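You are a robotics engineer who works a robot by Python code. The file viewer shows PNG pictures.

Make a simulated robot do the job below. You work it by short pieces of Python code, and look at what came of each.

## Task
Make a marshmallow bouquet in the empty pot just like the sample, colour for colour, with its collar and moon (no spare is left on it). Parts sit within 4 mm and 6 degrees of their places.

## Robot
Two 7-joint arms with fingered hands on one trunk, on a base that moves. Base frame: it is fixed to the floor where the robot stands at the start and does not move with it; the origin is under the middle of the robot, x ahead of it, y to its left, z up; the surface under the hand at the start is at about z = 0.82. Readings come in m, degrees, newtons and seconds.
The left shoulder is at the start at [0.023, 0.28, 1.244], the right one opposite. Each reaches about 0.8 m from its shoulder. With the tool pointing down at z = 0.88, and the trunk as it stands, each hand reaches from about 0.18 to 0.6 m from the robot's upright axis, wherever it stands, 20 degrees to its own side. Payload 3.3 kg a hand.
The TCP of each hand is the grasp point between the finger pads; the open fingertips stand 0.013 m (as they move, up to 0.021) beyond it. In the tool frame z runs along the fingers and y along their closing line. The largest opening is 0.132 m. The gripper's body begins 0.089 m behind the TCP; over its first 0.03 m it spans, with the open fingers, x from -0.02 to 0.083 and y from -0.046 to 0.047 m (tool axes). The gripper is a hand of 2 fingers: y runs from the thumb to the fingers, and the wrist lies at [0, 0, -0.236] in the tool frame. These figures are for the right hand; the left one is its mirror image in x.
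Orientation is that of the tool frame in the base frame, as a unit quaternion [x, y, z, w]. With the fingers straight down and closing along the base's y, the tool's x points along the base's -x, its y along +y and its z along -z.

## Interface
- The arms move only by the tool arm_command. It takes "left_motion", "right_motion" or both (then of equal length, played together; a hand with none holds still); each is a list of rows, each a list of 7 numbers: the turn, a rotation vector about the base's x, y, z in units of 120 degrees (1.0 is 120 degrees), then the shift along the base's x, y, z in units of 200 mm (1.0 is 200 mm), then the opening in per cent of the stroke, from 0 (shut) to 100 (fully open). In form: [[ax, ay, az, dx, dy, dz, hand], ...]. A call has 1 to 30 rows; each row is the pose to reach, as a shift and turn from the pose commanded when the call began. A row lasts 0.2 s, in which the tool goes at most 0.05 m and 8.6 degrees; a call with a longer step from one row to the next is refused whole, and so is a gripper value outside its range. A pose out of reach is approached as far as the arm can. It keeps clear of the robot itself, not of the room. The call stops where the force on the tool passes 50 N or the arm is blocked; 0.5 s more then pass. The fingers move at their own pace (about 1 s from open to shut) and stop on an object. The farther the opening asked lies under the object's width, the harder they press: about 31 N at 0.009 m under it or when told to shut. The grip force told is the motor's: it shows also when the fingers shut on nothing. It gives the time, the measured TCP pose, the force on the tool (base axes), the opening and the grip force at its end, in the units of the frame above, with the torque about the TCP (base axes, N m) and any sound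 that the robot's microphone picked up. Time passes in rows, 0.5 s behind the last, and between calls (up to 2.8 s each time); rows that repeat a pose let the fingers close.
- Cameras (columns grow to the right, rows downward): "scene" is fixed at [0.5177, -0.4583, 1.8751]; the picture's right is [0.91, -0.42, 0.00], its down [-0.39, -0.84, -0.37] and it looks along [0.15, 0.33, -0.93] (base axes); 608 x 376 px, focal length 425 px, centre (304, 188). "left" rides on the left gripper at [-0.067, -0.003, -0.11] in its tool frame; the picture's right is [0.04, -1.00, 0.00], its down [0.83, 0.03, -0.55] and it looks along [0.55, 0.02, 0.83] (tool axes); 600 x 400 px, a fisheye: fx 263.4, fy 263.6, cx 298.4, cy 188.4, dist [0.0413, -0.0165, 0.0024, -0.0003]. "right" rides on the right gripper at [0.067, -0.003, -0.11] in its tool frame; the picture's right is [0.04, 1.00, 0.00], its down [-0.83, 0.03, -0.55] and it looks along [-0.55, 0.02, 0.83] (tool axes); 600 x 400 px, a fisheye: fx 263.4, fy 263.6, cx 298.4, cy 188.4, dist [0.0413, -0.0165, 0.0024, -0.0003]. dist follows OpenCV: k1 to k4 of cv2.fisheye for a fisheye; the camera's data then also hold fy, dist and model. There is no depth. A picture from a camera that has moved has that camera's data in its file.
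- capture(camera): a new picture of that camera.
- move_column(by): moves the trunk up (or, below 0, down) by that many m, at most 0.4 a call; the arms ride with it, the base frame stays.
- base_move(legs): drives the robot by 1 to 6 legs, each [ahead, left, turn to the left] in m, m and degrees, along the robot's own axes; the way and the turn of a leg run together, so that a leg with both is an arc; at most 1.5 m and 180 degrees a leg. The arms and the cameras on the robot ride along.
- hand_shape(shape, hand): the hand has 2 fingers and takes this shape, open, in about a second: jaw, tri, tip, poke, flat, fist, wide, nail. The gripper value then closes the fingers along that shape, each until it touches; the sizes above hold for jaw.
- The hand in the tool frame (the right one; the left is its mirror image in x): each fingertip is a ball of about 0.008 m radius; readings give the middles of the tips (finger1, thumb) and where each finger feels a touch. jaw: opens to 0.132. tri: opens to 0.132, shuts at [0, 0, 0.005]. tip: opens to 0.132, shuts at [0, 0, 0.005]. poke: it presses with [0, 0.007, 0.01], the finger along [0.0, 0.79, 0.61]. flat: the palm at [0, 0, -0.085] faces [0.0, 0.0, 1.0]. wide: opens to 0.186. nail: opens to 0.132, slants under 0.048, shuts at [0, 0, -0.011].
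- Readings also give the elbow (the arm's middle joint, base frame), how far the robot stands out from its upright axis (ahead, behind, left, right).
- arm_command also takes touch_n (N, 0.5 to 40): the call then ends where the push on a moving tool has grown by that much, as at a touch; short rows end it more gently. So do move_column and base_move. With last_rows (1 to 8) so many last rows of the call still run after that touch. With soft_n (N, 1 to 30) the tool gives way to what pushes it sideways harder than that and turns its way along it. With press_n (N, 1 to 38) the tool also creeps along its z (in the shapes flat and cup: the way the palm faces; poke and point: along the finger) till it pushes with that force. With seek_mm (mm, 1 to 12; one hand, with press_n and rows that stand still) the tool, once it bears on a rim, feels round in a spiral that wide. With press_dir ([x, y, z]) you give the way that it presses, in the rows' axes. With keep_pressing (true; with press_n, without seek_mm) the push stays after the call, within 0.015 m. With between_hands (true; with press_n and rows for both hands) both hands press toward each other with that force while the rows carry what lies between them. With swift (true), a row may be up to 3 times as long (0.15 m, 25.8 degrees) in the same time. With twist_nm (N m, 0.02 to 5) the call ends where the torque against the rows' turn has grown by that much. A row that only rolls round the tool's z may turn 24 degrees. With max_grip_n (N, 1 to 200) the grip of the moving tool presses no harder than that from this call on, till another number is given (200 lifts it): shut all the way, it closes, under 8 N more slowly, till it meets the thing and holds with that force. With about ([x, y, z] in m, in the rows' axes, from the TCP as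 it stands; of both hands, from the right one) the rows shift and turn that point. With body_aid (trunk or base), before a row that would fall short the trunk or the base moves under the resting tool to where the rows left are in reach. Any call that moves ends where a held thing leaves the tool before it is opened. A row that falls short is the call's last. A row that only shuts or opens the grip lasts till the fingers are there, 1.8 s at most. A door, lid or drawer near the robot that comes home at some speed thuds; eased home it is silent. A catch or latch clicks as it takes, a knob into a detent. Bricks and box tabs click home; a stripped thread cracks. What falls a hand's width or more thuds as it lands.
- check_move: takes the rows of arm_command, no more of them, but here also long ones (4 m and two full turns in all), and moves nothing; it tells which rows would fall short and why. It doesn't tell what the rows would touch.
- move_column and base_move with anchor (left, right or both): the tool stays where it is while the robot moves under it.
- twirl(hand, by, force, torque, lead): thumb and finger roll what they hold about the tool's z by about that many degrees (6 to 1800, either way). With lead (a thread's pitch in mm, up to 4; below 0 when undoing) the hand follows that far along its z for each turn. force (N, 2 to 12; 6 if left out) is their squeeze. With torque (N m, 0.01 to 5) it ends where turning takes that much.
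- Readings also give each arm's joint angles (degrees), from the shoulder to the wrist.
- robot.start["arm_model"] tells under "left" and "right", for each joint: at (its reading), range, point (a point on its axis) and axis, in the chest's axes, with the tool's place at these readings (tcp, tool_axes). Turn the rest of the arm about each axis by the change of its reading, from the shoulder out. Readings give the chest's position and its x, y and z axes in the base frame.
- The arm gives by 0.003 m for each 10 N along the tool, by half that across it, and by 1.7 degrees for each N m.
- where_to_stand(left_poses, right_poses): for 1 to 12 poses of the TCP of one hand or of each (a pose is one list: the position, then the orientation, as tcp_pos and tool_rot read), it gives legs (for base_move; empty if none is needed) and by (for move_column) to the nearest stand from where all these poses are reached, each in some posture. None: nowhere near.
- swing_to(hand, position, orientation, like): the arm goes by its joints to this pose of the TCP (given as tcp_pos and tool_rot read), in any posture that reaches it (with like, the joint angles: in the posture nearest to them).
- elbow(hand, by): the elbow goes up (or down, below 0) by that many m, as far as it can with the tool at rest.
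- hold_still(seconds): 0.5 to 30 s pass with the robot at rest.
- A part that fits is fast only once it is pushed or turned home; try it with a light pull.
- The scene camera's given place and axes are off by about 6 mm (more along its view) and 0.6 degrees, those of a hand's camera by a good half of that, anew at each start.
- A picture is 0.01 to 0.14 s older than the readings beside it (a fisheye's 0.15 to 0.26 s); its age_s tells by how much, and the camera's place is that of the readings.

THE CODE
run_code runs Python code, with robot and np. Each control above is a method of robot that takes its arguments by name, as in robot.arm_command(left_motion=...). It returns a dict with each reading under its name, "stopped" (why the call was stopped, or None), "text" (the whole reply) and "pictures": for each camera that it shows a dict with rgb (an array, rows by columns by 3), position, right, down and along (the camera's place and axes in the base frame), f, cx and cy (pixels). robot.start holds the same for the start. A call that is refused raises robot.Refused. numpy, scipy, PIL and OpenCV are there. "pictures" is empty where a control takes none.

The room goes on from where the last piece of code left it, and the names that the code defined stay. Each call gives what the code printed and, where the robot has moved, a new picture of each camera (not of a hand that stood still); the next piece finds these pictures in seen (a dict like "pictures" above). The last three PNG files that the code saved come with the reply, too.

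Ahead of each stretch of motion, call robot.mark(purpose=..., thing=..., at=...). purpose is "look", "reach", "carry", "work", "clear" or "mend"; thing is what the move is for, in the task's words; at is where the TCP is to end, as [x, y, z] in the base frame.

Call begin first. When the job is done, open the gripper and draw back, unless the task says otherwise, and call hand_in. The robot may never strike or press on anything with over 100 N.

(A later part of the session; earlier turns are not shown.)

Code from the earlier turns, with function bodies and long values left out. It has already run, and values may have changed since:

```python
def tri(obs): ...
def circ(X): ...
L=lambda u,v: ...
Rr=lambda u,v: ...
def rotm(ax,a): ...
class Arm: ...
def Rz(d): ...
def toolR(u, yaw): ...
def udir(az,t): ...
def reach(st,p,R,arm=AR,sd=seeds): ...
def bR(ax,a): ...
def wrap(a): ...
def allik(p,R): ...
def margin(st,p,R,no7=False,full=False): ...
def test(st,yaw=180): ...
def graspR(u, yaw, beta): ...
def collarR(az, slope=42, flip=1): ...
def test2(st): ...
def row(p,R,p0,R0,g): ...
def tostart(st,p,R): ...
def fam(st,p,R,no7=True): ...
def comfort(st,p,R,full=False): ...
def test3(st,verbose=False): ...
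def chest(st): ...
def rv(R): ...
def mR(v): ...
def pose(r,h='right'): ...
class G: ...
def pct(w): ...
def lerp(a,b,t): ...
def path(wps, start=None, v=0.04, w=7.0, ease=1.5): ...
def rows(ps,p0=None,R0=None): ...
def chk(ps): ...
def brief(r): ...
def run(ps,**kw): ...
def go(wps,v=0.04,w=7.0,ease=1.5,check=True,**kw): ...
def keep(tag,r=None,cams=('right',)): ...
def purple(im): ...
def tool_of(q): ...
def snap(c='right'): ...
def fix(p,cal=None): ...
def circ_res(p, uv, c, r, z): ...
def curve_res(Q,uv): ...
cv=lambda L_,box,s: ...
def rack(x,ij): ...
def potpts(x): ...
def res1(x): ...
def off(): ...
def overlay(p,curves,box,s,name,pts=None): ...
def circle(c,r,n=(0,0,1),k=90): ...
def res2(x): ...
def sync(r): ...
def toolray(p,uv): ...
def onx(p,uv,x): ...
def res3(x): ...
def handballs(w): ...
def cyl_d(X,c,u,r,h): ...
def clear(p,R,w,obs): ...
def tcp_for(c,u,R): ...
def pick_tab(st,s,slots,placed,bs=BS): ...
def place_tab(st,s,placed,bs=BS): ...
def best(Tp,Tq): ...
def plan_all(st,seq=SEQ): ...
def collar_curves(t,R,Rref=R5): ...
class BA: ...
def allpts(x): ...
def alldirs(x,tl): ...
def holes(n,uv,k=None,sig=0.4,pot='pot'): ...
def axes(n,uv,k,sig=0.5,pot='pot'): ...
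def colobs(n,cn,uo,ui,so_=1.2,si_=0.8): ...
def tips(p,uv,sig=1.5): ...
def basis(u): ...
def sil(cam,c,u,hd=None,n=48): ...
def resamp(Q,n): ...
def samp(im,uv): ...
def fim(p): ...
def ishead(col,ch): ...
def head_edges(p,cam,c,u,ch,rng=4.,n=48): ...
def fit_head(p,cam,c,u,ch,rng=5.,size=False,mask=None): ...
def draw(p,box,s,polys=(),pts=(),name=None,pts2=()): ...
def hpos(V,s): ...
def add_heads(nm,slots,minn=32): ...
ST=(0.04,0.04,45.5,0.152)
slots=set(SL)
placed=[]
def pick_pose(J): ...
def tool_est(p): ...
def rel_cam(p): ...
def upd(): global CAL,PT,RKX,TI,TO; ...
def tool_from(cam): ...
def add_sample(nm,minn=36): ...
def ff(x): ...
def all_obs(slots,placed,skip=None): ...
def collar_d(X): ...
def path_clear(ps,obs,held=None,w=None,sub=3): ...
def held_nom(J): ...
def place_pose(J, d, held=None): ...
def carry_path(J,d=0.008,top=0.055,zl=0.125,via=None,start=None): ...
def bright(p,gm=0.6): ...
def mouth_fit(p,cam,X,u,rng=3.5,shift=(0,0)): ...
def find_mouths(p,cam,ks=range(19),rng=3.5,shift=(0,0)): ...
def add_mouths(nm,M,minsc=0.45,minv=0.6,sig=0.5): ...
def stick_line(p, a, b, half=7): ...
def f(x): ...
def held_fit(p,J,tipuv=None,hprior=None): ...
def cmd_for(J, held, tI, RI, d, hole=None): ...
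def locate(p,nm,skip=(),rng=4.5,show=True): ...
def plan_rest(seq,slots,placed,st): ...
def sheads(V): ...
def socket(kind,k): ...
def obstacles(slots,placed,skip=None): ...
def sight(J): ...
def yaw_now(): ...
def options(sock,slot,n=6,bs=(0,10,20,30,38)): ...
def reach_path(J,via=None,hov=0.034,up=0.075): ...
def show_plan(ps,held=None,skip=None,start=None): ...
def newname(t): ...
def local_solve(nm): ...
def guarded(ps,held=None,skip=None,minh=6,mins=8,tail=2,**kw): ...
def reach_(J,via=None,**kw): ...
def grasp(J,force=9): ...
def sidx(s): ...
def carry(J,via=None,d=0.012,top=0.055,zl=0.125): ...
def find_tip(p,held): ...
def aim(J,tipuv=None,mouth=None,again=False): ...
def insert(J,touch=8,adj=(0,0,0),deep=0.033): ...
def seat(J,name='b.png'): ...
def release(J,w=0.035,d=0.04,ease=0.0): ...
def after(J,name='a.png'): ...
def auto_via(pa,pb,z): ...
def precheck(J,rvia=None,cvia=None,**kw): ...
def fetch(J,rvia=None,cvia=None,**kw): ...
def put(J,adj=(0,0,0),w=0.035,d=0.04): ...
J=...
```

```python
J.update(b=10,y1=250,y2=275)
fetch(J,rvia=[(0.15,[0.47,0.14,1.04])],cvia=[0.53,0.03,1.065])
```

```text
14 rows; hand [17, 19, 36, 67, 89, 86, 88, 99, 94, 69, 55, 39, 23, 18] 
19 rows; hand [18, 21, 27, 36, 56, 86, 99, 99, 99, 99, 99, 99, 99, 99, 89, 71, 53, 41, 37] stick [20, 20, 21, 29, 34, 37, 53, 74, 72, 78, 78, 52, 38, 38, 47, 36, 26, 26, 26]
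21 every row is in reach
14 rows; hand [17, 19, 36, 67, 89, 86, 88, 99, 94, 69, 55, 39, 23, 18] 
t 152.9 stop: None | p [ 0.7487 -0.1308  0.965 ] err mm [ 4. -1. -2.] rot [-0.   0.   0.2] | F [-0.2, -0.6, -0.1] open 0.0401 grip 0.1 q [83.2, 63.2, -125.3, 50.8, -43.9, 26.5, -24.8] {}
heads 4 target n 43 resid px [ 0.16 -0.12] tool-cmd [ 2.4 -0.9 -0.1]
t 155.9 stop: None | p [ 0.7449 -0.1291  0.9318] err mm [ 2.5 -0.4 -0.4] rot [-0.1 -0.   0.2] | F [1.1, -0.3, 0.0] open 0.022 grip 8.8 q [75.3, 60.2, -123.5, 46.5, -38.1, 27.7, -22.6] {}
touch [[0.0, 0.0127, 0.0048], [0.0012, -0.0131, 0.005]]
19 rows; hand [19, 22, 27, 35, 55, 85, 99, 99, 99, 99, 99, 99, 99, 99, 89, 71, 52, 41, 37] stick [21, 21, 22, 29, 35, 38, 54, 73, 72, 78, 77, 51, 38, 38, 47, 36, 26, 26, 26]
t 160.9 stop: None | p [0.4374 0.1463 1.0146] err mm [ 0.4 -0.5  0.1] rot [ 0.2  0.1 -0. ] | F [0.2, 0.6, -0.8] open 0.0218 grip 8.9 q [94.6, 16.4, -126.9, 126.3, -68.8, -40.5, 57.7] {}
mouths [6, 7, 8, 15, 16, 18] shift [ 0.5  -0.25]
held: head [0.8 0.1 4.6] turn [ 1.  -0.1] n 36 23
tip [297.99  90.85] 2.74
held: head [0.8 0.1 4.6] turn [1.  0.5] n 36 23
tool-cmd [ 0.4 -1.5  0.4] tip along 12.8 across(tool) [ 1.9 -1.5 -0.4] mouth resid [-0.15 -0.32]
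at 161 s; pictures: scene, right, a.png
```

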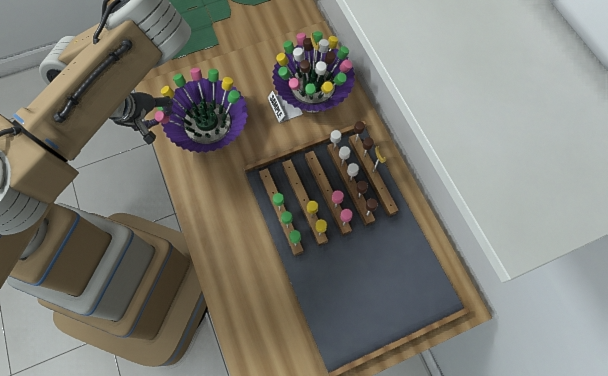

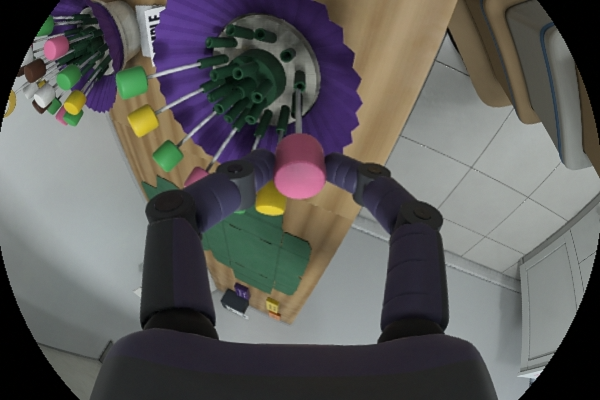

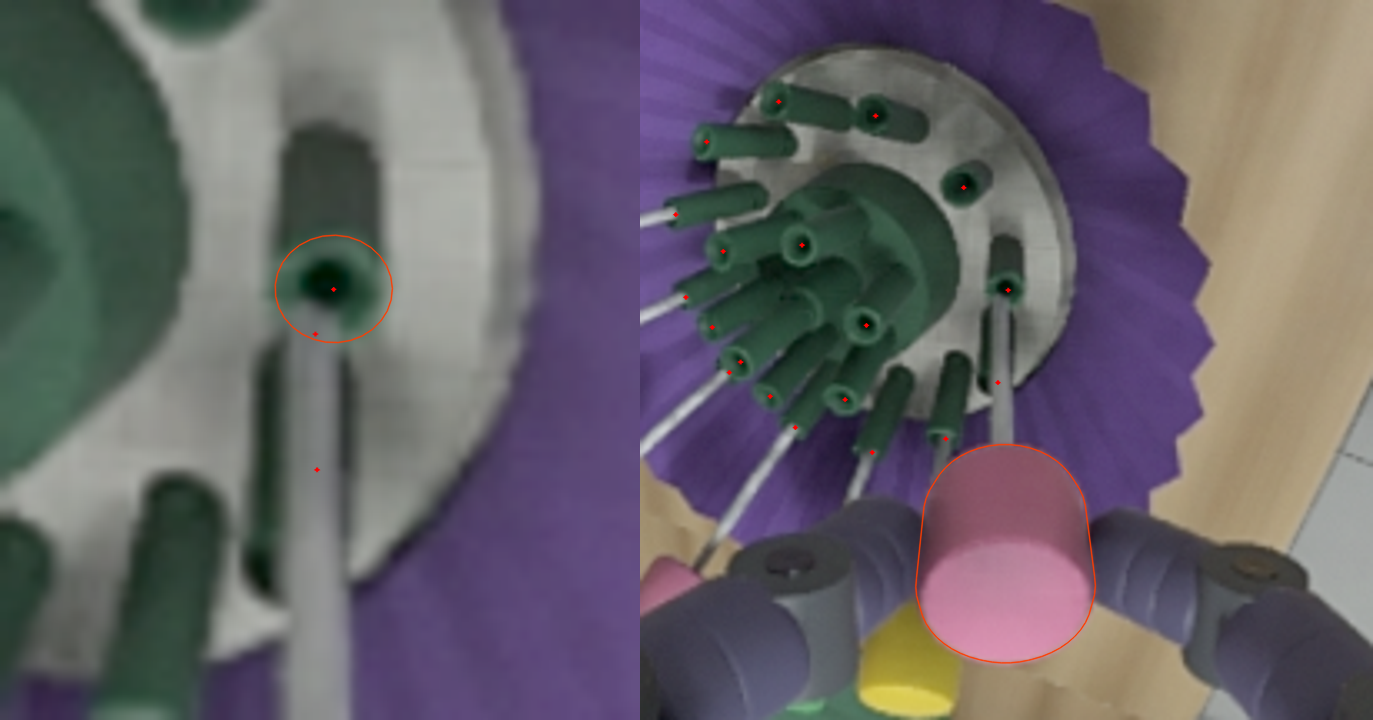

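```python
if put(J,adj=(0,-0.0004,0)): J=options(('o',7),(0,2),8)
```

```text
t 163.7 stop: stopped in row 10 (right hand): the force on the tool changed by as much as was asked; the commanded pose now lies on the row's line, as far along as the tool got | p [0.4516 0.1526 0.9786] err mm [0. 0. 0.] rot [0. 0. 0.] | F [-0.5, -0.8, 0.0] open 0.0216 grip 9.3 q [87.2, 21.6, -124.6, 117.6, -63.0, -43.1, 42.6] {}
depth 26.4 F along 0.3 [[-0.0003, 0.0131, 0.0054], [0.001, -0.0133, 0.005]]
mouths [7, 8, 15, 16] shift [-0.875  0.5  ]
head over mouth 72.5 across [0.7 0.9 0.4] slip [ 0.6 -0.2 -1.5]
t 165.7 stop: None | p [0.4386 0.1468 1.0168] err mm [ 1.4 -1.7  1.1] rot [0.4 0.1 0.2] | F [-0.2, 0.5, -0.7] open 0.0352 grip 0.1 q [92.4, 19.4, -122.3, 126.1, -72.0, -40.0, 55.3] {}
rests: outward 3.9 tangent -1.0 43
('o', 7) (0, 2) [91.3, 38.0, 290.0, 310.0, 14.0, 26.0, 13.7, 28.3, 22.0]
('o', 7) (0, 2) [91.0, 38.0, 290.0, 300.0, 14.0, 21.0, 13.7, 26.5, 22.5]
('o', 7) (0, 2) [90.4, 38.0, 300.0, 310.0, 16.0, 26.0, 6.9, 28.3, 22.0]
('o', 7) (0, 2) [90.2, 30.0, 300.0, 310.0, 12.0, 20.0, 10.3, 28.3, 22.8]
('o', 7) (0, 2) [90.1, 38.0, 300.0, 300.0, 16.0, 21.0, 6.9, 26.5, 22.5]
('o', 7) (0, 2) [88.7, 30.0, 310.0, 310.0, 18.0, 20.0, 4.2, 28.3, 22.8]
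('o', 7) (0, 2) [88.5, 38.0, 290.0, 290.0, 14.0, 18.0, 13.7, 22.5, 23.0]
('o', 7) (0, 2) [88.3, 0.0, 270.0, 270.0, 15.0, 10.0, 34.5, 14.0, 26.3]
at 166 s; pictures: scene, right, b.png, a.png
```

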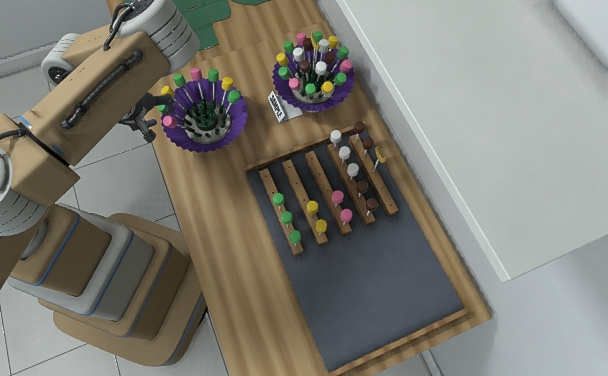

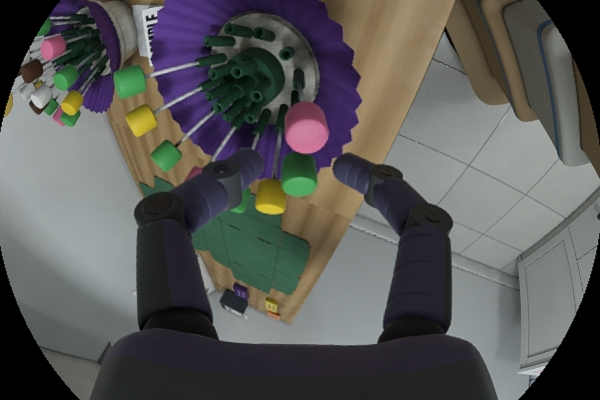

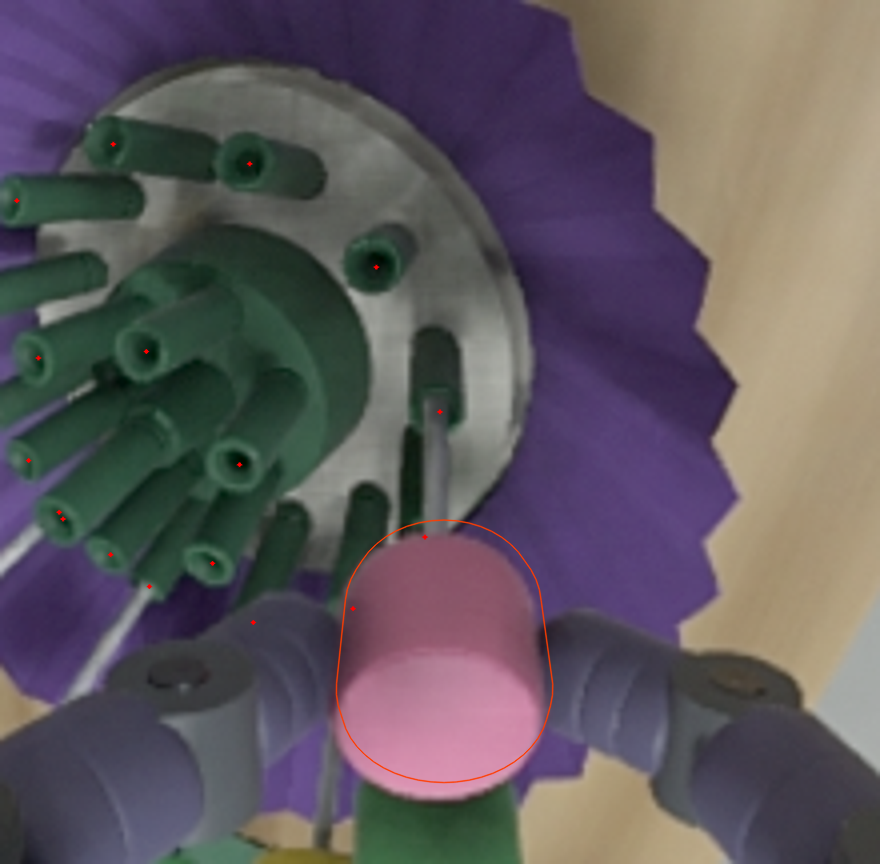

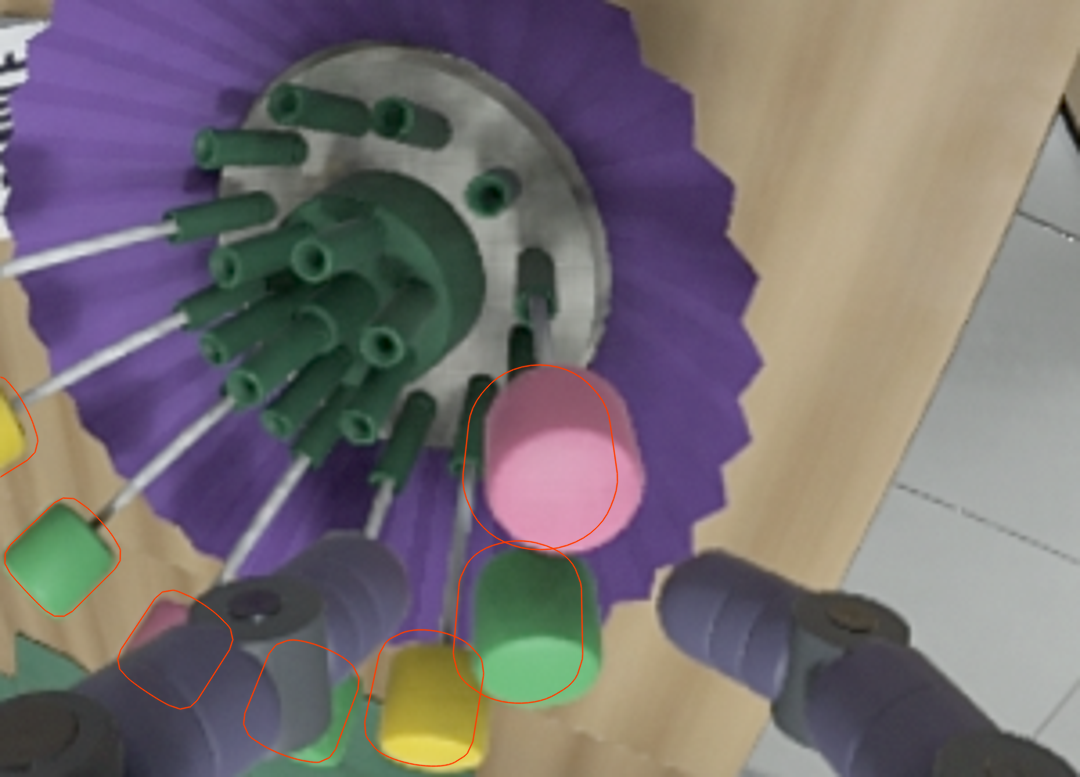

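```python
for b,y1,y2 in ((10,290,305),(20,290,305),(30,295,310)):
    J.update(b=b,y1=y1,y2=y2); c,R,pg=pick_pose(J); print(b,comfort(ST,pg,R,True),comfort(ST,pg+[0,0,0.12],R,True),comfort(ST,*place_pose(J,0.055),True),comfort(ST,*place_pose(J,-0.026),True))
    precheck(J,rvia=[(0.2,[0.465,0.10,1.035])],cvia=None)
```

```text
10 (np.float64(19.80469899378349), array([ 23,  75, -44,  82, -63,  -2, -67])) (np.float64(7.146108323586915), array([ 49,  88, -56,  97, -76,   6, -56])) (np.float64(3.4098351434327014), array([ 112,   47, -142,  141,  -38,  -38,   -8])) (np.float64(21.670741979679264), array([ 41,  55, -63, 122, -62, -44, -39]))
11 rows; hand [21, 25, 47, 81, 94, 99, 81, 59, 40, 23, 18] 
15 rows; hand [22, 24, 27, 36, 57, 89, 99, 99, 99, 99, 99, 75, 53, 41, 37] stick [20, 20, 22, 30, 35, 41, 66, 99, 66, 38, 32, 37, 26, 26, 26]
17 every row is in reach
20 (np.float64(21.0), array([ 11,  73, -29,  73, -63,   9, -78])) (np.float64(3.3697113374471286), array([ 76,  92, -88,  92, -68,  18, -63])) (np.float64(6.023398629287641), array([ 19,  59, -24, 138, -76, -30, -35])) (np.float64(24.590208115170327), array([ 11,  53, -28, 119, -58, -34, -62]))
11 rows; hand [21, 26, 47, 81, 94, 99, 81, 59, 40, 23, 18] 
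15 rows; hand [19, 21, 27, 36, 57, 89, 99, 99, 99, 99, 99, 75, 53, 41, 37] stick [20, 20, 22, 30, 35, 41, 66, 99, 66, 38, 32, 37, 26, 26, 26]
17 every row is in reach
30 (np.float64(22.499999999999993), array([ 28,  72, -53,  57, -62,  30, -91])) (np.float64(9.04286472578039), array([  0,  86, -11,  77, -74,  28, -81])) (np.float64(13.5), array([  2,  58,  -5, 130, -70, -16, -58])) (np.float64(31.449620041258058), array([  8,  56, -25, 113, -53, -17, -76]))
11 rows; hand [21, 26, 47, 81, 95, 99, 82, 60, 40, 23, 18] 
15 rows; hand [12, 16, 24, 35, 56, 88, 99, 99, 99, 99, 99, 75, 53, 41, 37] stick [20, 20, 21, 30, 35, 41, 66, 99, 66, 38, 32, 37, 26, 26, 26]
17 every row is in reach
at 166 s; pictures: scene
```

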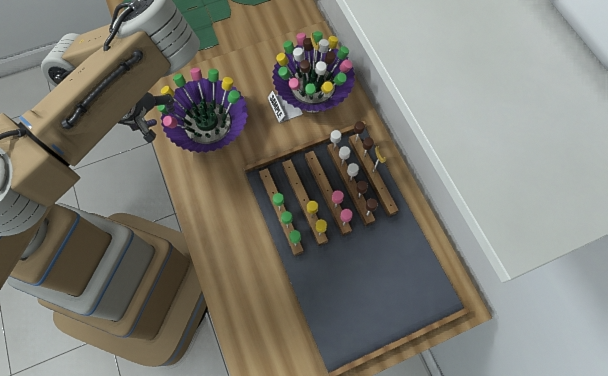

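```python
J.update(b=30,y1=295,y2=310)
fetch(J,rvia=[(0.2,[0.465,0.10,1.035])],cvia=None,top=0.048,zl=0.12)
```

```text
11 rows; hand [21, 26, 47, 81, 95, 99, 82, 60, 40, 23, 18] 
15 rows; hand [12, 16, 23, 33, 53, 83, 99, 99, 99, 99, 99, 75, 52, 41, 37] stick [20, 20, 21, 28, 35, 41, 64, 99, 67, 36, 26, 30, 26, 26, 26]
17 every row is in reach
11 rows; hand [21, 26, 47, 81, 95, 99, 82, 60, 40, 23, 18] 
t 168.9 stop: None | p [ 0.6151 -0.1283  0.9664] err mm [ 0.5  0.  -0.1] rot [0.1 0.  0.1] | F [-0.3, 0.0, 0.1] open 0.0392 grip 0.0 q [77.9, 80.9, -121.8, 73.0, -36.3, 38.2, -68.6] {}
heads 2 target n 42 resid px [0.01 0.06] tool-cmd [ 0.2 -0.7  0.2]
t 171.5 stop: None | p [ 0.6153 -0.1273  0.9294] err mm [ 1.  -0.2 -1.9] rot [0.1 0.  0.1] | F [-0.3, 0.6, 0.0] open 0.0236 grip 9.0 q [68.1, 76.0, -121.2, 67.6, -25.4, 40.4, -64.4] {}
touch [[0.0001, 0.0142, 0.0046], [0.0003, -0.0134, 0.0042]]
15 rows; hand [13, 16, 23, 33, 52, 82, 99, 99, 99, 99, 99, 75, 52, 41, 37] stick [21, 21, 22, 29, 36, 42, 64, 99, 67, 36, 25, 30, 26, 26, 26]
t 174.8 stop: None | p [0.4654 0.1013 1.0135] err mm [ 1.1 -0.5 -0.6] rot [0.1 0.4 0.5] | F [-0.9, 1.3, 0.2] open 0.0236 grip 9.2 q [81.0, 71.6, -122.0, 121.9, -16.4, -11.5, -58.8] {}
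mouths [7, 8, 15, 16, 17, 18] shift [ 3.5  -1.25]
held: head [0.7 0.1 4.9] turn [ 0.2 -0. ] n 31 35
tip [301.94  51.34] 2.38
held: head [0.7 0.1 4.8] turn [0.3 1.8] n 31 35
tool-cmd [ 1.1 -1.5  1.2] tip along 13.6 across(tool) [ 2.9 -0.3 -1.7] mouth resid [-0.23 -0.62]
at 175 s; pictures: scene, right, a.png
```

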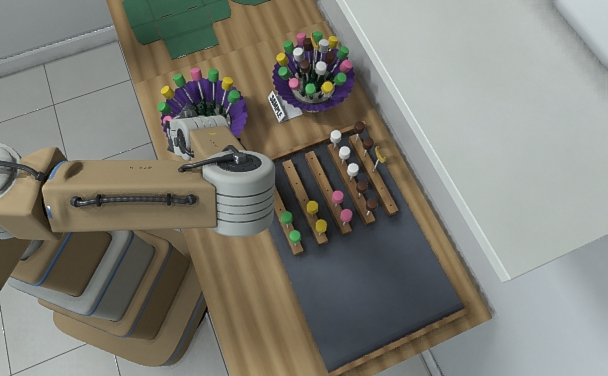

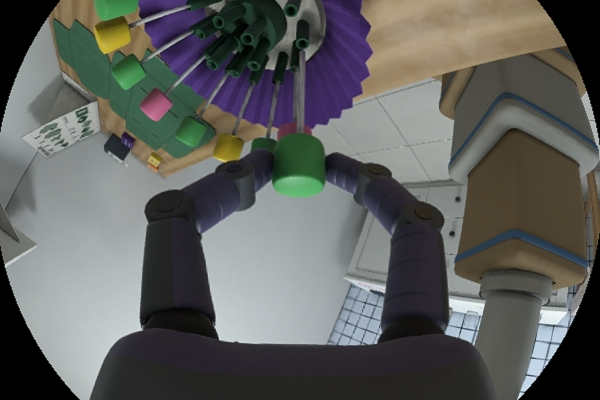

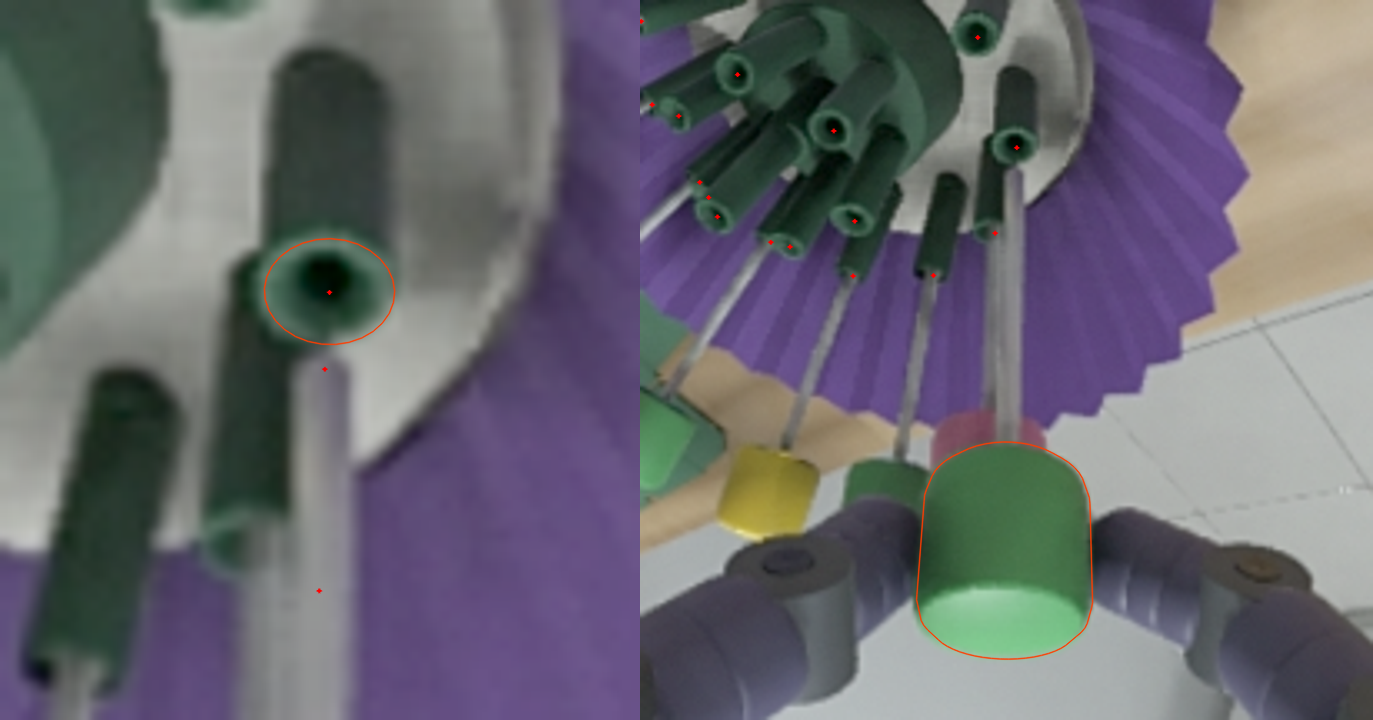

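```python
aim(J,tipuv=np.array([301.8,52.5]),again=True)
if put(J,adj=(0,-0.0002,0)): J=options(('o',8),(1,1),6)
```

```text
held: head [0.7 0.1 4.9] turn [ 0.2 -0. ] n 31 35
held: head [0.7 0.1 4.9] turn [0.3 1.2] n 31 35
tool-cmd [ 1.1 -1.5  1.2] tip along 13.5 across(tool) [ 2.  -0.3 -1.2] mouth resid [-0.23 -0.62]
t 177.7 stop: stopped in row 10 (right hand): the force on the tool changed by as much as was asked; the commanded pose now lies on the row's line, as far along as the tool got | p [0.4744 0.1149 0.9779] err mm [0. 0. 0.] rot [0. 0. 0.] | F [-1.1, -0.8, 1.2] open 0.0237 grip 9.5 q [74.5, 65.6, -121.8, 112.9, -10.2, -8.8, -60.8] {}
depth 25.5 F along 1.6 [[0.0011, 0.0144, 0.0047], [-0.0005, -0.0124, 0.004]]
mouths [8, 15, 16, 17] shift [0.125 1.875]
head over mouth 70.2 across [-1.   0.9 -0. ] slip [-0.4  0.  -0.2]
t 179.8 stop: None | p [0.4649 0.1033 1.0129] err mm [ 0.9 -0.9 -2.1] rot [-0.  -0.1 -0.1] | F [-0.1, 0.0, 0.1] open 0.0358 grip 0.0 q [79.3, 71.5, -120.2, 121.5, -16.6, -11.2, -58.8] {}
rests: outward 3.6 tangent 0.3 25
('o', 8) (1, 1) [103.4, 10.0, 310.0, 310.0, 18.0, 23.0, 11.3, 18.3, 25.3]
('o', 8) (1, 1) [102.7, 10.0, 310.0, 300.0, 18.0, 22.0, 11.3, 14.0, 25.8]
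('o', 8) (1, 1) [102.6, 20.0, 300.0, 300.0, 19.0, 28.0, 9.4, 14.0, 25.2]
('o', 8) (1, 1) [102.4, 10.0, 300.0, 300.0, 17.0, 22.0, 13.1, 14.0, 25.8]
('o', 8) (1, 1) [102.0, 20.0, 300.0, 310.0, 19.0, 27.0, 9.4, 18.3, 24.7]
('o', 8) (1, 1) [101.9, 10.0, 300.0, 310.0, 17.0, 23.0, 13.1, 18.3, 25.3]
at 180 s; pictures: scene, right, b.png, a.png
```

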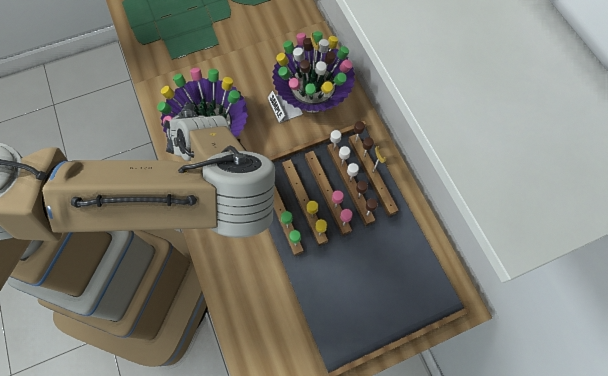

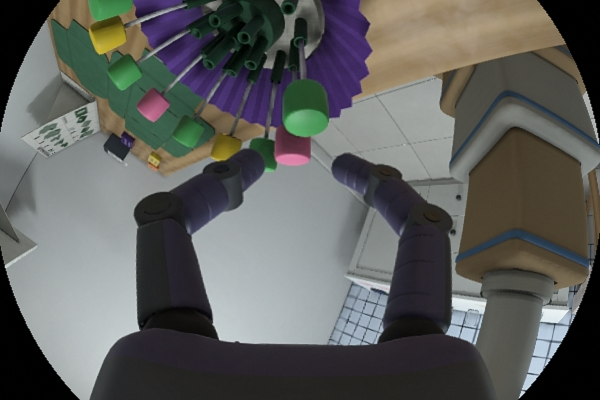

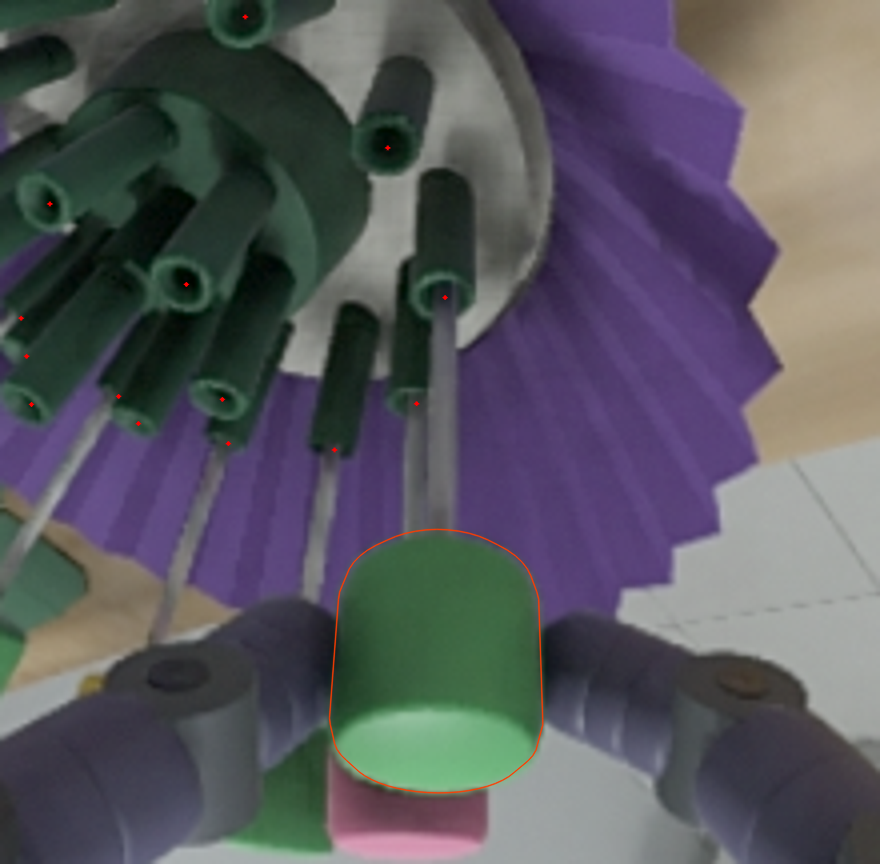

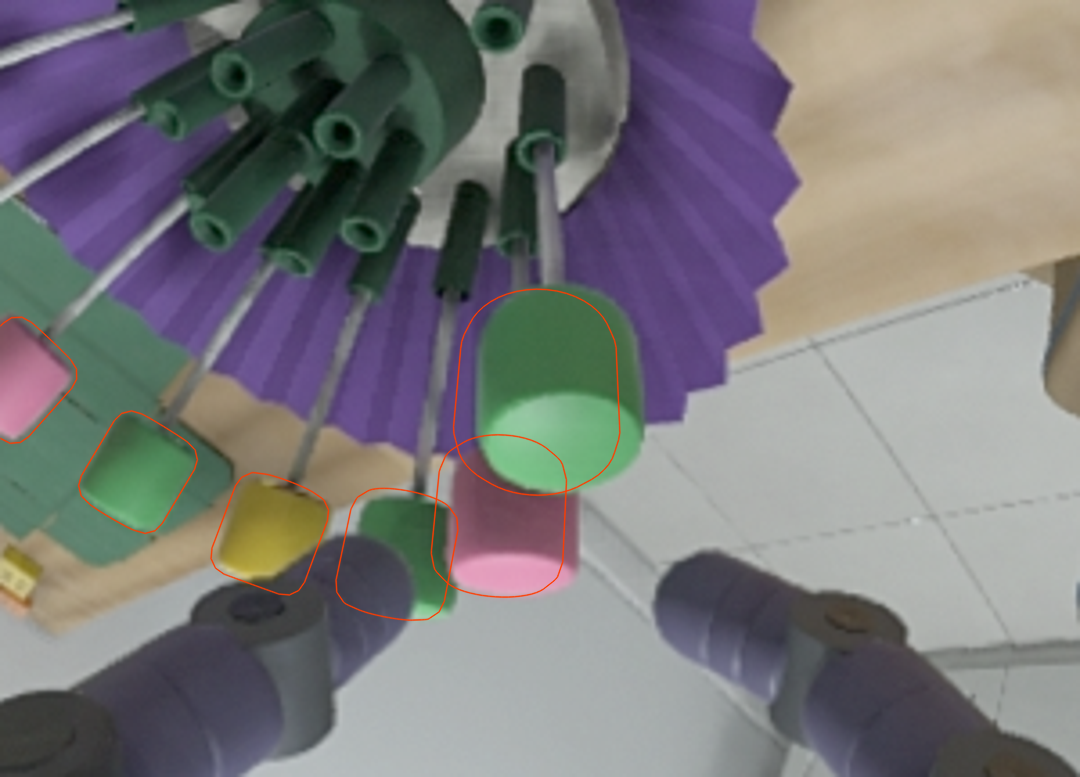

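```python
J.update(b=20,y1=297,y2=305)
fetch(J,rvia=[(0.2,[0.495,0.055,1.03])],cvia=None,top=0.05,zl=0.125)
```

```text
12 rows; hand [21, 30, 56, 89, 99, 99, 82, 62, 55, 39, 23, 18] 
16 rows; hand [12, 16, 24, 33, 52, 83, 99, 99, 99, 99, 99, 99, 70, 47, 34, 30] stick [20, 20, 22, 29, 35, 40, 46, 55, 83, 89, 52, 29, 29, 26, 26, 26]
19 every row is in reach
12 rows; hand [21, 30, 56, 89, 99, 99, 82, 62, 55, 39, 23, 18] 
t 182.5 stop: None | p [ 0.6818 -0.1802  0.9654] err mm [ 1.9 -1.5 -1.4] rot [0.2 0.  0.1] | F [1.0, -1.2, 0.3] open 0.0402 grip 0.1 q [76.9, 70.4, -124.0, 48.2, -45.7, 45.0, -80.9] {}
heads 3 target n 39 resid px [-0.09  0.05] tool-cmd [ 0.4 -1.7  0.3]
t 185.9 stop: None | p [ 0.6787 -0.1778  0.9303] err mm [-0.5 -0.8 -1.2] rot [ 0.  -0.2 -0.1] | F [-1.1, -0.4, -1.0] open 0.0232 grip 9.0 q [66.9, 66.5, -120.8, 43.1, -37.5, 47.1, -76.7] {}
touch [[-0.0002, 0.0132, 0.0049], [0.0003, -0.013, 0.0053]]
16 rows; hand [12, 17, 25, 33, 52, 81, 99, 99, 99, 99, 99, 99, 70, 47, 34, 30] stick [22, 22, 23, 29, 37, 42, 46, 56, 84, 88, 52, 29, 29, 26, 26, 26]
t 189.9 stop: None | p [0.5084 0.0755 1.0128] err mm [ 0.2 -1.7 -1.5] rot [ 0.1 -0.1 -0.2] | F [-0.5, -0.4, 0.1] open 0.0232 grip 9.0 q [80.6, 76.3, -118.9, 114.7, -20.1, -1.0, -54.7] {}
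mouths [8, 9, 10, 16, 17] shift [-1.   -1.25]
held: head [ 0.2 -0.4  4.4] turn [-0.6  0. ] n 26 29
tip [301.76  70.98] 1.37
held: head [ 0.2 -0.4  4.4] turn [-0.6  1.6] n 26 29
tool-cmd [-1.7 -3.3 -0.3] tip along 13.9 across(tool) [ 3.1  3.8 -1.1] mouth resid [-0.09 -0.14]
at 190 s; pictures: scene, right, a.png
```

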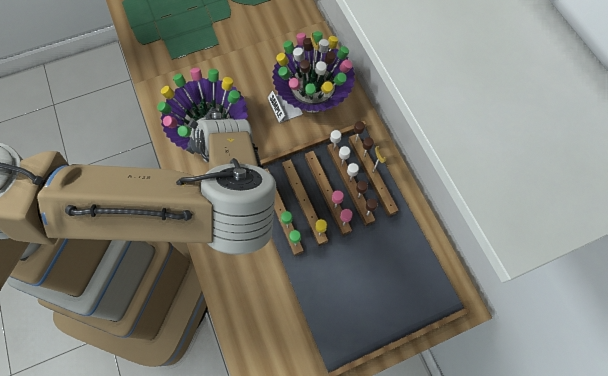

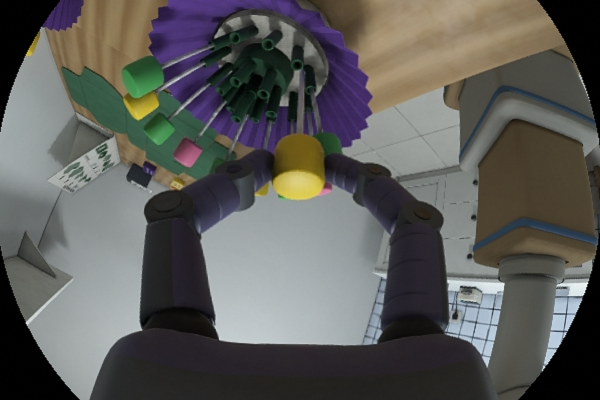

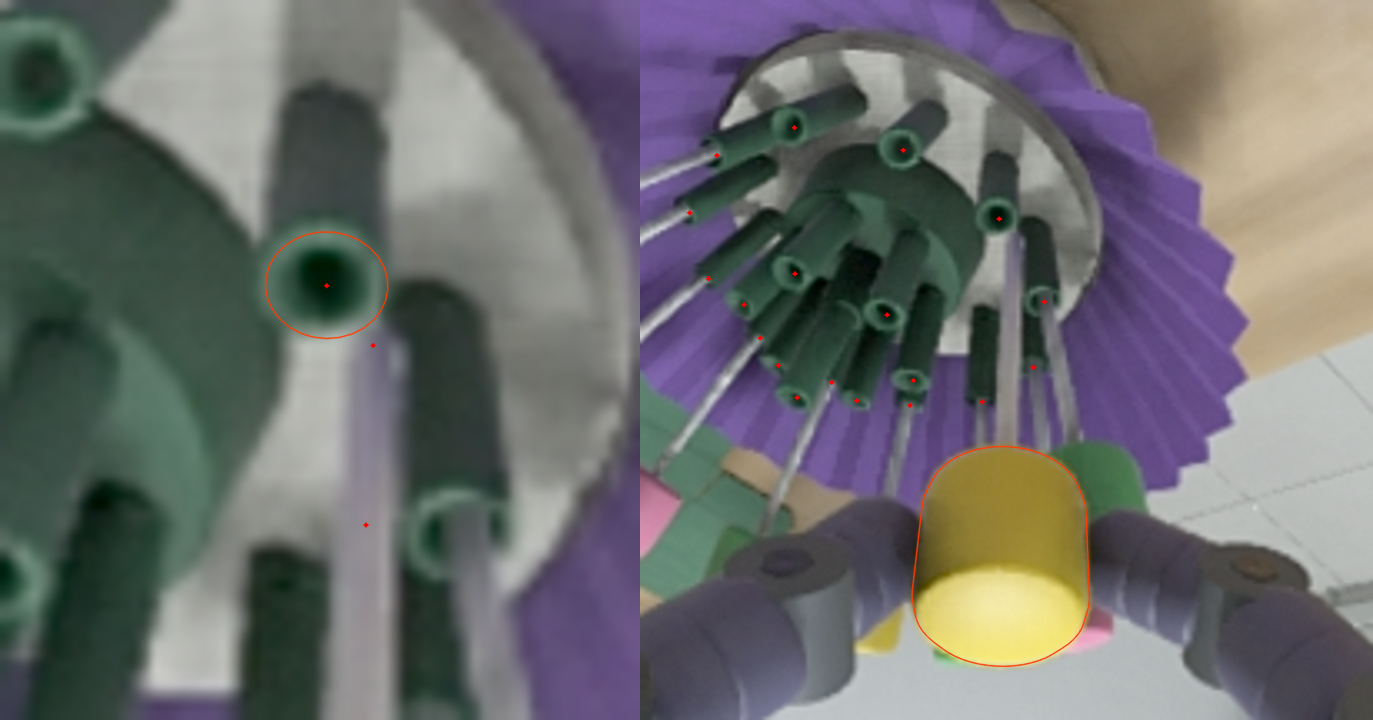

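```python
aim(J,tipuv=np.array([301.9,71.6]),again=True)
if put(J): J=options(('o',9),(0,1),6); options(('o',10),(2,1),3)
```

```text
held: head [ 0.2 -0.4  4.4] turn [-0.6  0. ] n 26 29
held: head [ 0.2 -0.4  4.4] turn [-0.6  1.3] n 26 29
tool-cmd [-1.7 -3.3 -0.3] tip along 13.9 across(tool) [ 2.5  3.9 -0.9] mouth resid [-0.09 -0.14]
t 192.7 stop: stopped in row 10 (right hand): the force on the tool changed by as much as was asked; the commanded pose now lies on the row's line, as far along as the tool got | p [0.5133 0.0929 0.9758] err mm [0. 0. 0.] rot [0. 0. 0.] | F [-0.5, 0.5, 0.8] open 0.0236 grip 8.5 q [74.0, 69.4, -119.1, 106.5, -12.8, 0.5, -56.2] {}
depth 27.2 F along 0.6 [[0.0, 0.0128, 0.0049], [0.0, -0.0127, 0.0047]]
mouths [9, 10, 16, 17] shift [0.75 0.  ]
head over mouth 69.7 across [0.7 1.3 0.6] slip [-0.2 -0.  -0.1]
t 194.7 stop: None | p [0.5099 0.0773 1.0139] err mm [ 0.3 -1.1  1. ] rot [ 0.1 -0.  -0. ] | F [-0.1, 0.0, 0.0] open 0.0351 grip 0.0 q [79.0, 76.3, -117.1, 113.9, -19.8, 0.0, -55.6] {}
rests: outward 4.1 tangent 1.3 21
('o', 9) (0, 1) [86.7, 38.0, 300.0, 310.0, 16.0, 32.0, 6.9, 5.7, 19.1]
('o', 9) (0, 1) [84.8, 30.0, 310.0, 310.0, 15.0, 29.0, 4.2, 5.7, 23.5]
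('o', 9) (0, 1) [82.5, 0.0, 230.0, 230.0, 7.0, 30.0, 15.8, 11.7, 18.7]
('o', 9) (0, 1) [82.3, 0.0, 240.0, 230.0, 7.0, 30.0, 21.8, 11.7, 18.7]
('o', 9) (0, 1) [82.1, 0.0, 250.0, 230.0, 7.0, 30.0, 24.8, 11.7, 18.7]
('o', 9) (0, 1) [82.1, 0.0, 220.0, 220.0, 7.0, 30.0, 9.8, 16.0, 16.2]
('o', 10) (2, 1) [104.6, 10.0, 250.0, 250.0, 21.0, 36.0, 12.3, 23.2, 25.0]
('o', 10) (2, 1) [104.0, 10.0, 250.0, 260.0, 21.0, 36.0, 12.3, 19.0, 25.4]
('o', 10) (2, 1) [104.0, 10.0, 250.0, 240.0, 21.0, 36.0, 12.3, 27.2, 24.7]
at 195 s; pictures: scene, right, b.png, a.png
```

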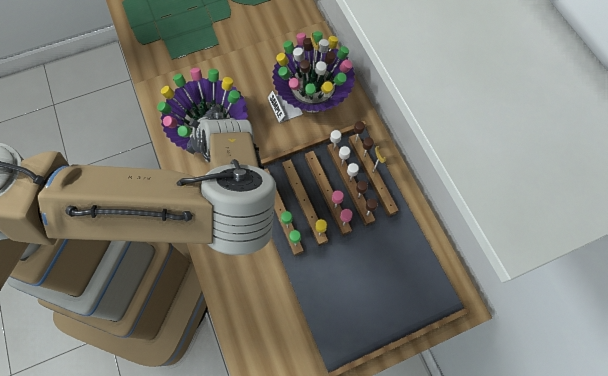

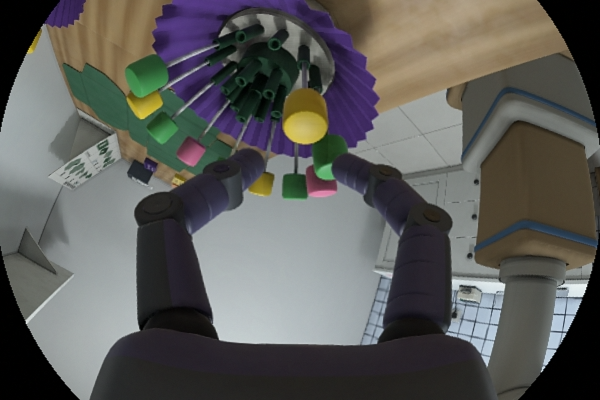

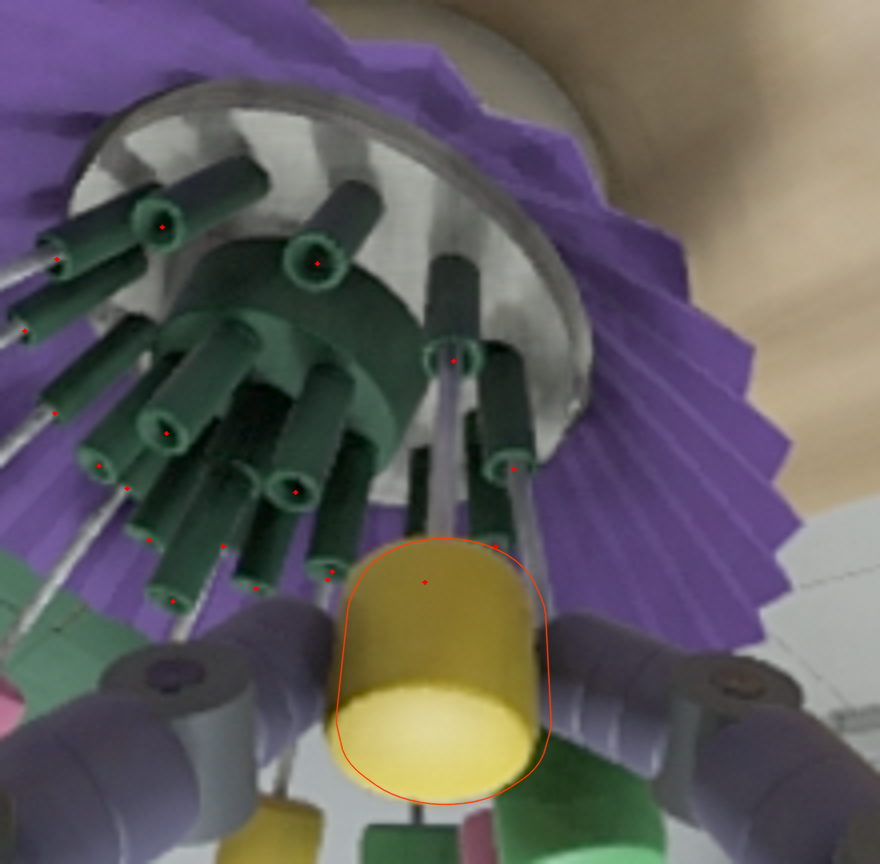

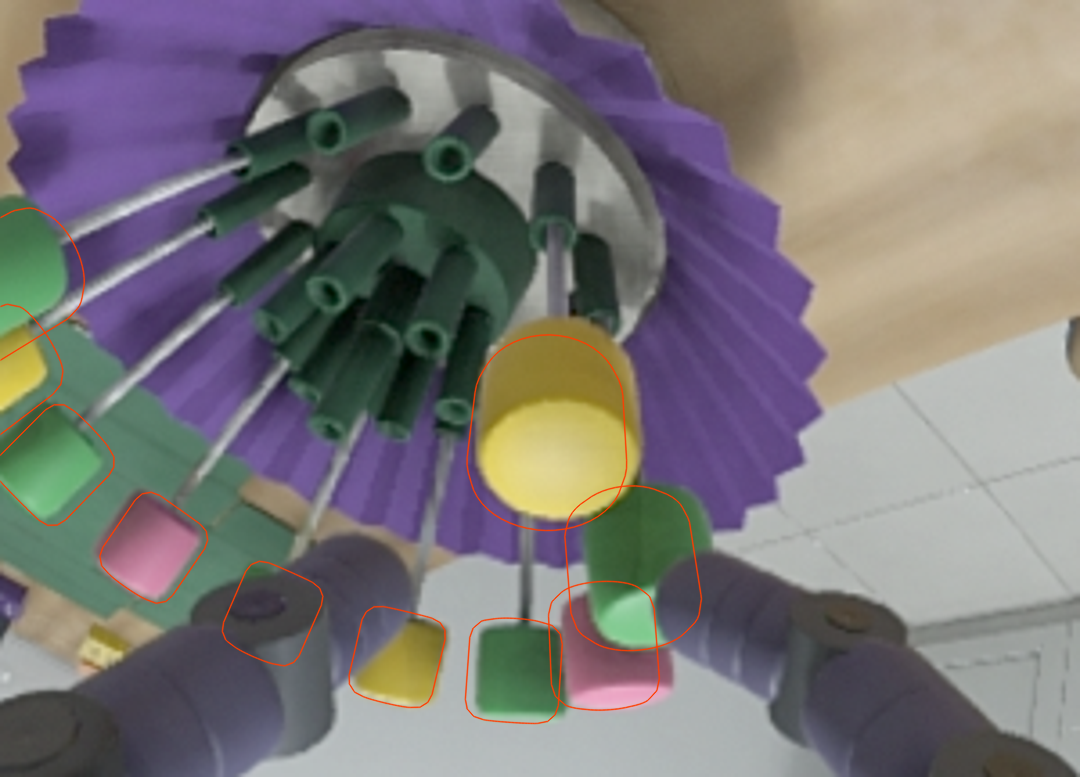

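```python
def evalJ(J):
    c,R,pg=pick_pose(J); t,u=socket(*J['sock']); pe,Re=place_pose(J,-0.026)
    print(J['b'],J['y1'],J['y2'],'pick clr %.1f'%(clear(pg,R,0.038,obstacles(slots,placed,J['slot']))*1e3),'place clr %.1f'%(min(clear(pe+d*u,Re,0.035,obstacles([],placed)) for d in (0,0.01))*1e3),'sight %.1f'%(sight(J)*1e3),[(round(m[0]),None if m[1] is None else m[1].tolist()) for m in (comfort(ST,pg,R,True),comfort(ST,pg+[0,0,0.12],R,True),comfort(ST,*place_pose(J,0.05),True),comfort(ST,pe,Re,True))])
for b,y1,y2 in ((20,295,320),(20,305,325),(30,300,320),(10,300,320)):
    J.update(b=b,y1=y1,y2=y2); evalJ(J); precheck(J,rvia=[(0.2,[0.53,0.03,1.025])],cvia=None,top=0.05)
```

```text
20 295 320 pick clr 17.3 place clr 8.8 sight 25.8 [(19, [6, 76, -27, 66, -64, 15, -90]), (1, [82, 94, -95, 85, -72, 22, -78]), (25, [94, 70, -121, 90, -38, 34, -69]), (34, [58, 61, -81, 76, -50, 26, -82])]
10 rows; hand [19, 32, 58, 92, 99, 78, 58, 39, 23, 18] 
14 rows; hand [16, 19, 25, 36, 59, 91, 99, 99, 99, 99, 70, 46, 32, 27] stick [20, 20, 22, 31, 36, 46, 81, 99, 77, 38, 28, 26, 26, 26]
17 every row is in reach
20 305 325 pick clr 11.0 place clr 11.0 sight 25.5 [(19, [27, 76, -53, 61, -64, 20, -99]), (4, [56, 91, -69, 79, -76, 23, -90]), (27, [93, 68, -119, 88, -40, 35, -75]), (35, [76, 60, -111, 78, -33, 33, -76])]
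10 rows; hand [19, 32, 58, 90, 99, 76, 57, 39, 23, 18] 
14 rows; hand [11, 14, 22, 33, 58, 90, 99, 99, 99, 99, 71, 47, 32, 28] stick [21, 21, 22, 31, 36, 46, 81, 99, 77, 38, 28, 26, 26, 26]
17 every row is in reach
30 300 320 pick clr 10.3 place clr 8.7 sight 25.3 [(23, [41, 72, -78, 45, -60, 43, -101]), (7, [49, 88, -67, 67, -76, 36, -97]), (28, [67, 67, -86, 74, -56, 44, -87]), (39, [61, 56, -91, 62, -45, 45, -87])]
10 rows; hand [19, 32, 58, 91, 99, 77, 57, 39, 23, 18] 
14 rows; hand [9, 14, 22, 35, 59, 91, 99, 99, 99, 99, 70, 47, 32, 27] stick [20, 20, 22, 31, 36, 46, 81, 99, 77, 38, 28, 26, 26, 26]
17 every row is in reach
10 300 320 pick clr 17.5 place clr 8.9 sight 26.2 [(18, [6, 76, -26, 77, -66, 1, -86]), (2, [79, 93, -89, 93, -76, 10, -74]), (25, [98, 70, -120, 99, -44, 20, -64]), (33, [81, 62, -114, 90, -34, 16, -65])]
10 rows; hand [19, 32, 58, 91, 99, 77, 57, 39, 23, 18] 
14 rows; hand [17, 19, 24, 34, 58, 91, 99, 99, 99, 99, 70, 46, 32, 27] stick [21, 21, 22, 31, 36, 46, 81, 99, 77, 38, 28, 26, 26, 26]
17 every row is in reach
at 195 s; pictures: scene
```

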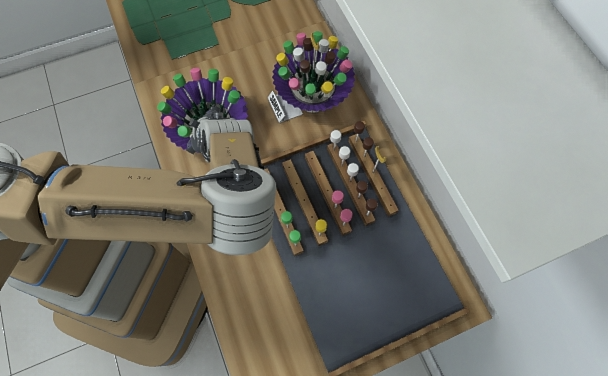

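```python
J.update(b=20,y1=303,y2=325)
fetch(J,rvia=[(0.2,[0.53,0.03,1.025])],cvia=None,top=0.05,zl=0.118)
```

```text
10 rows; hand [19, 32, 58, 91, 99, 76, 57, 39, 23, 18] 
14 rows; hand [12, 15, 22, 33, 56, 88, 99, 99, 99, 98, 69, 47, 32, 28] stick [21, 21, 22, 30, 36, 48, 84, 99, 73, 35, 28, 26, 26, 26]
17 every row is in reach
10 rows; hand [19, 32, 58, 91, 99, 76, 57, 39, 23, 18] 
t 197.1 stop: None | p [ 0.6143 -0.1778  0.966 ] err mm [ 0.4 -0.5 -0.7] rot [ 0.3  0.2 -0.3] | F [-0.2, -0.6, 0.1] open 0.0398 grip 0.0 q [75.7, 83.6, -113.9, 74.0, -50.0, 28.5, -82.9] {}
heads 3 target n 42 resid px [0.1  0.19] tool-cmd [ 0.7 -1.   1.6]
t 199.9 stop: None | p [ 0.6138 -0.1755  0.93  ] err mm [ 0.6  0.5 -0. ] rot [ 0.3  0.2 -0.3] | F [-0.4, 0.9, 0.4] open 0.0238 grip 9.3 q [67.9, 79.0, -115.1, 69.8, -40.0, 30.6, -79.6] {}
touch [[0.0003, 0.0131, 0.0043], [0.0008, -0.012, 0.0036]]
14 rows; hand [12, 15, 22, 32, 54, 86, 99, 99, 99, 97, 69, 46, 32, 28] stick [22, 22, 23, 30, 37, 49, 85, 99, 72, 34, 27, 26, 26, 26]
t 203.1 stop: None | p [0.5625 0.0786 1.0141] err mm [ 3.   0.5 -0.1] rot [ 0.2  0.5 -0.2] | F [-0.6, -0.6, 0.1] open 0.0234 grip 9.4 q [75.9, 63.9, -104.1, 81.1, -42.1, 32.6, -78.8] {}
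mouths [9, 10, 12, 16, 17] shift [ 0.75 -1.5 ]
held: head [1.  0.8 4.4] turn [0.5 0. ] n 24 29
tip [301.14  70.12] 3.64
held: head [1.1 0.8 4.3] turn [0.5 1.4] n 24 29
tool-cmd [ 1.5 -1.3  0.3] tip along 13.5 across(tool) [ 3.4  0.4 -1.3] mouth resid [ 0.33 -0.37]
at 203 s; pictures: scene, right, a.png
```

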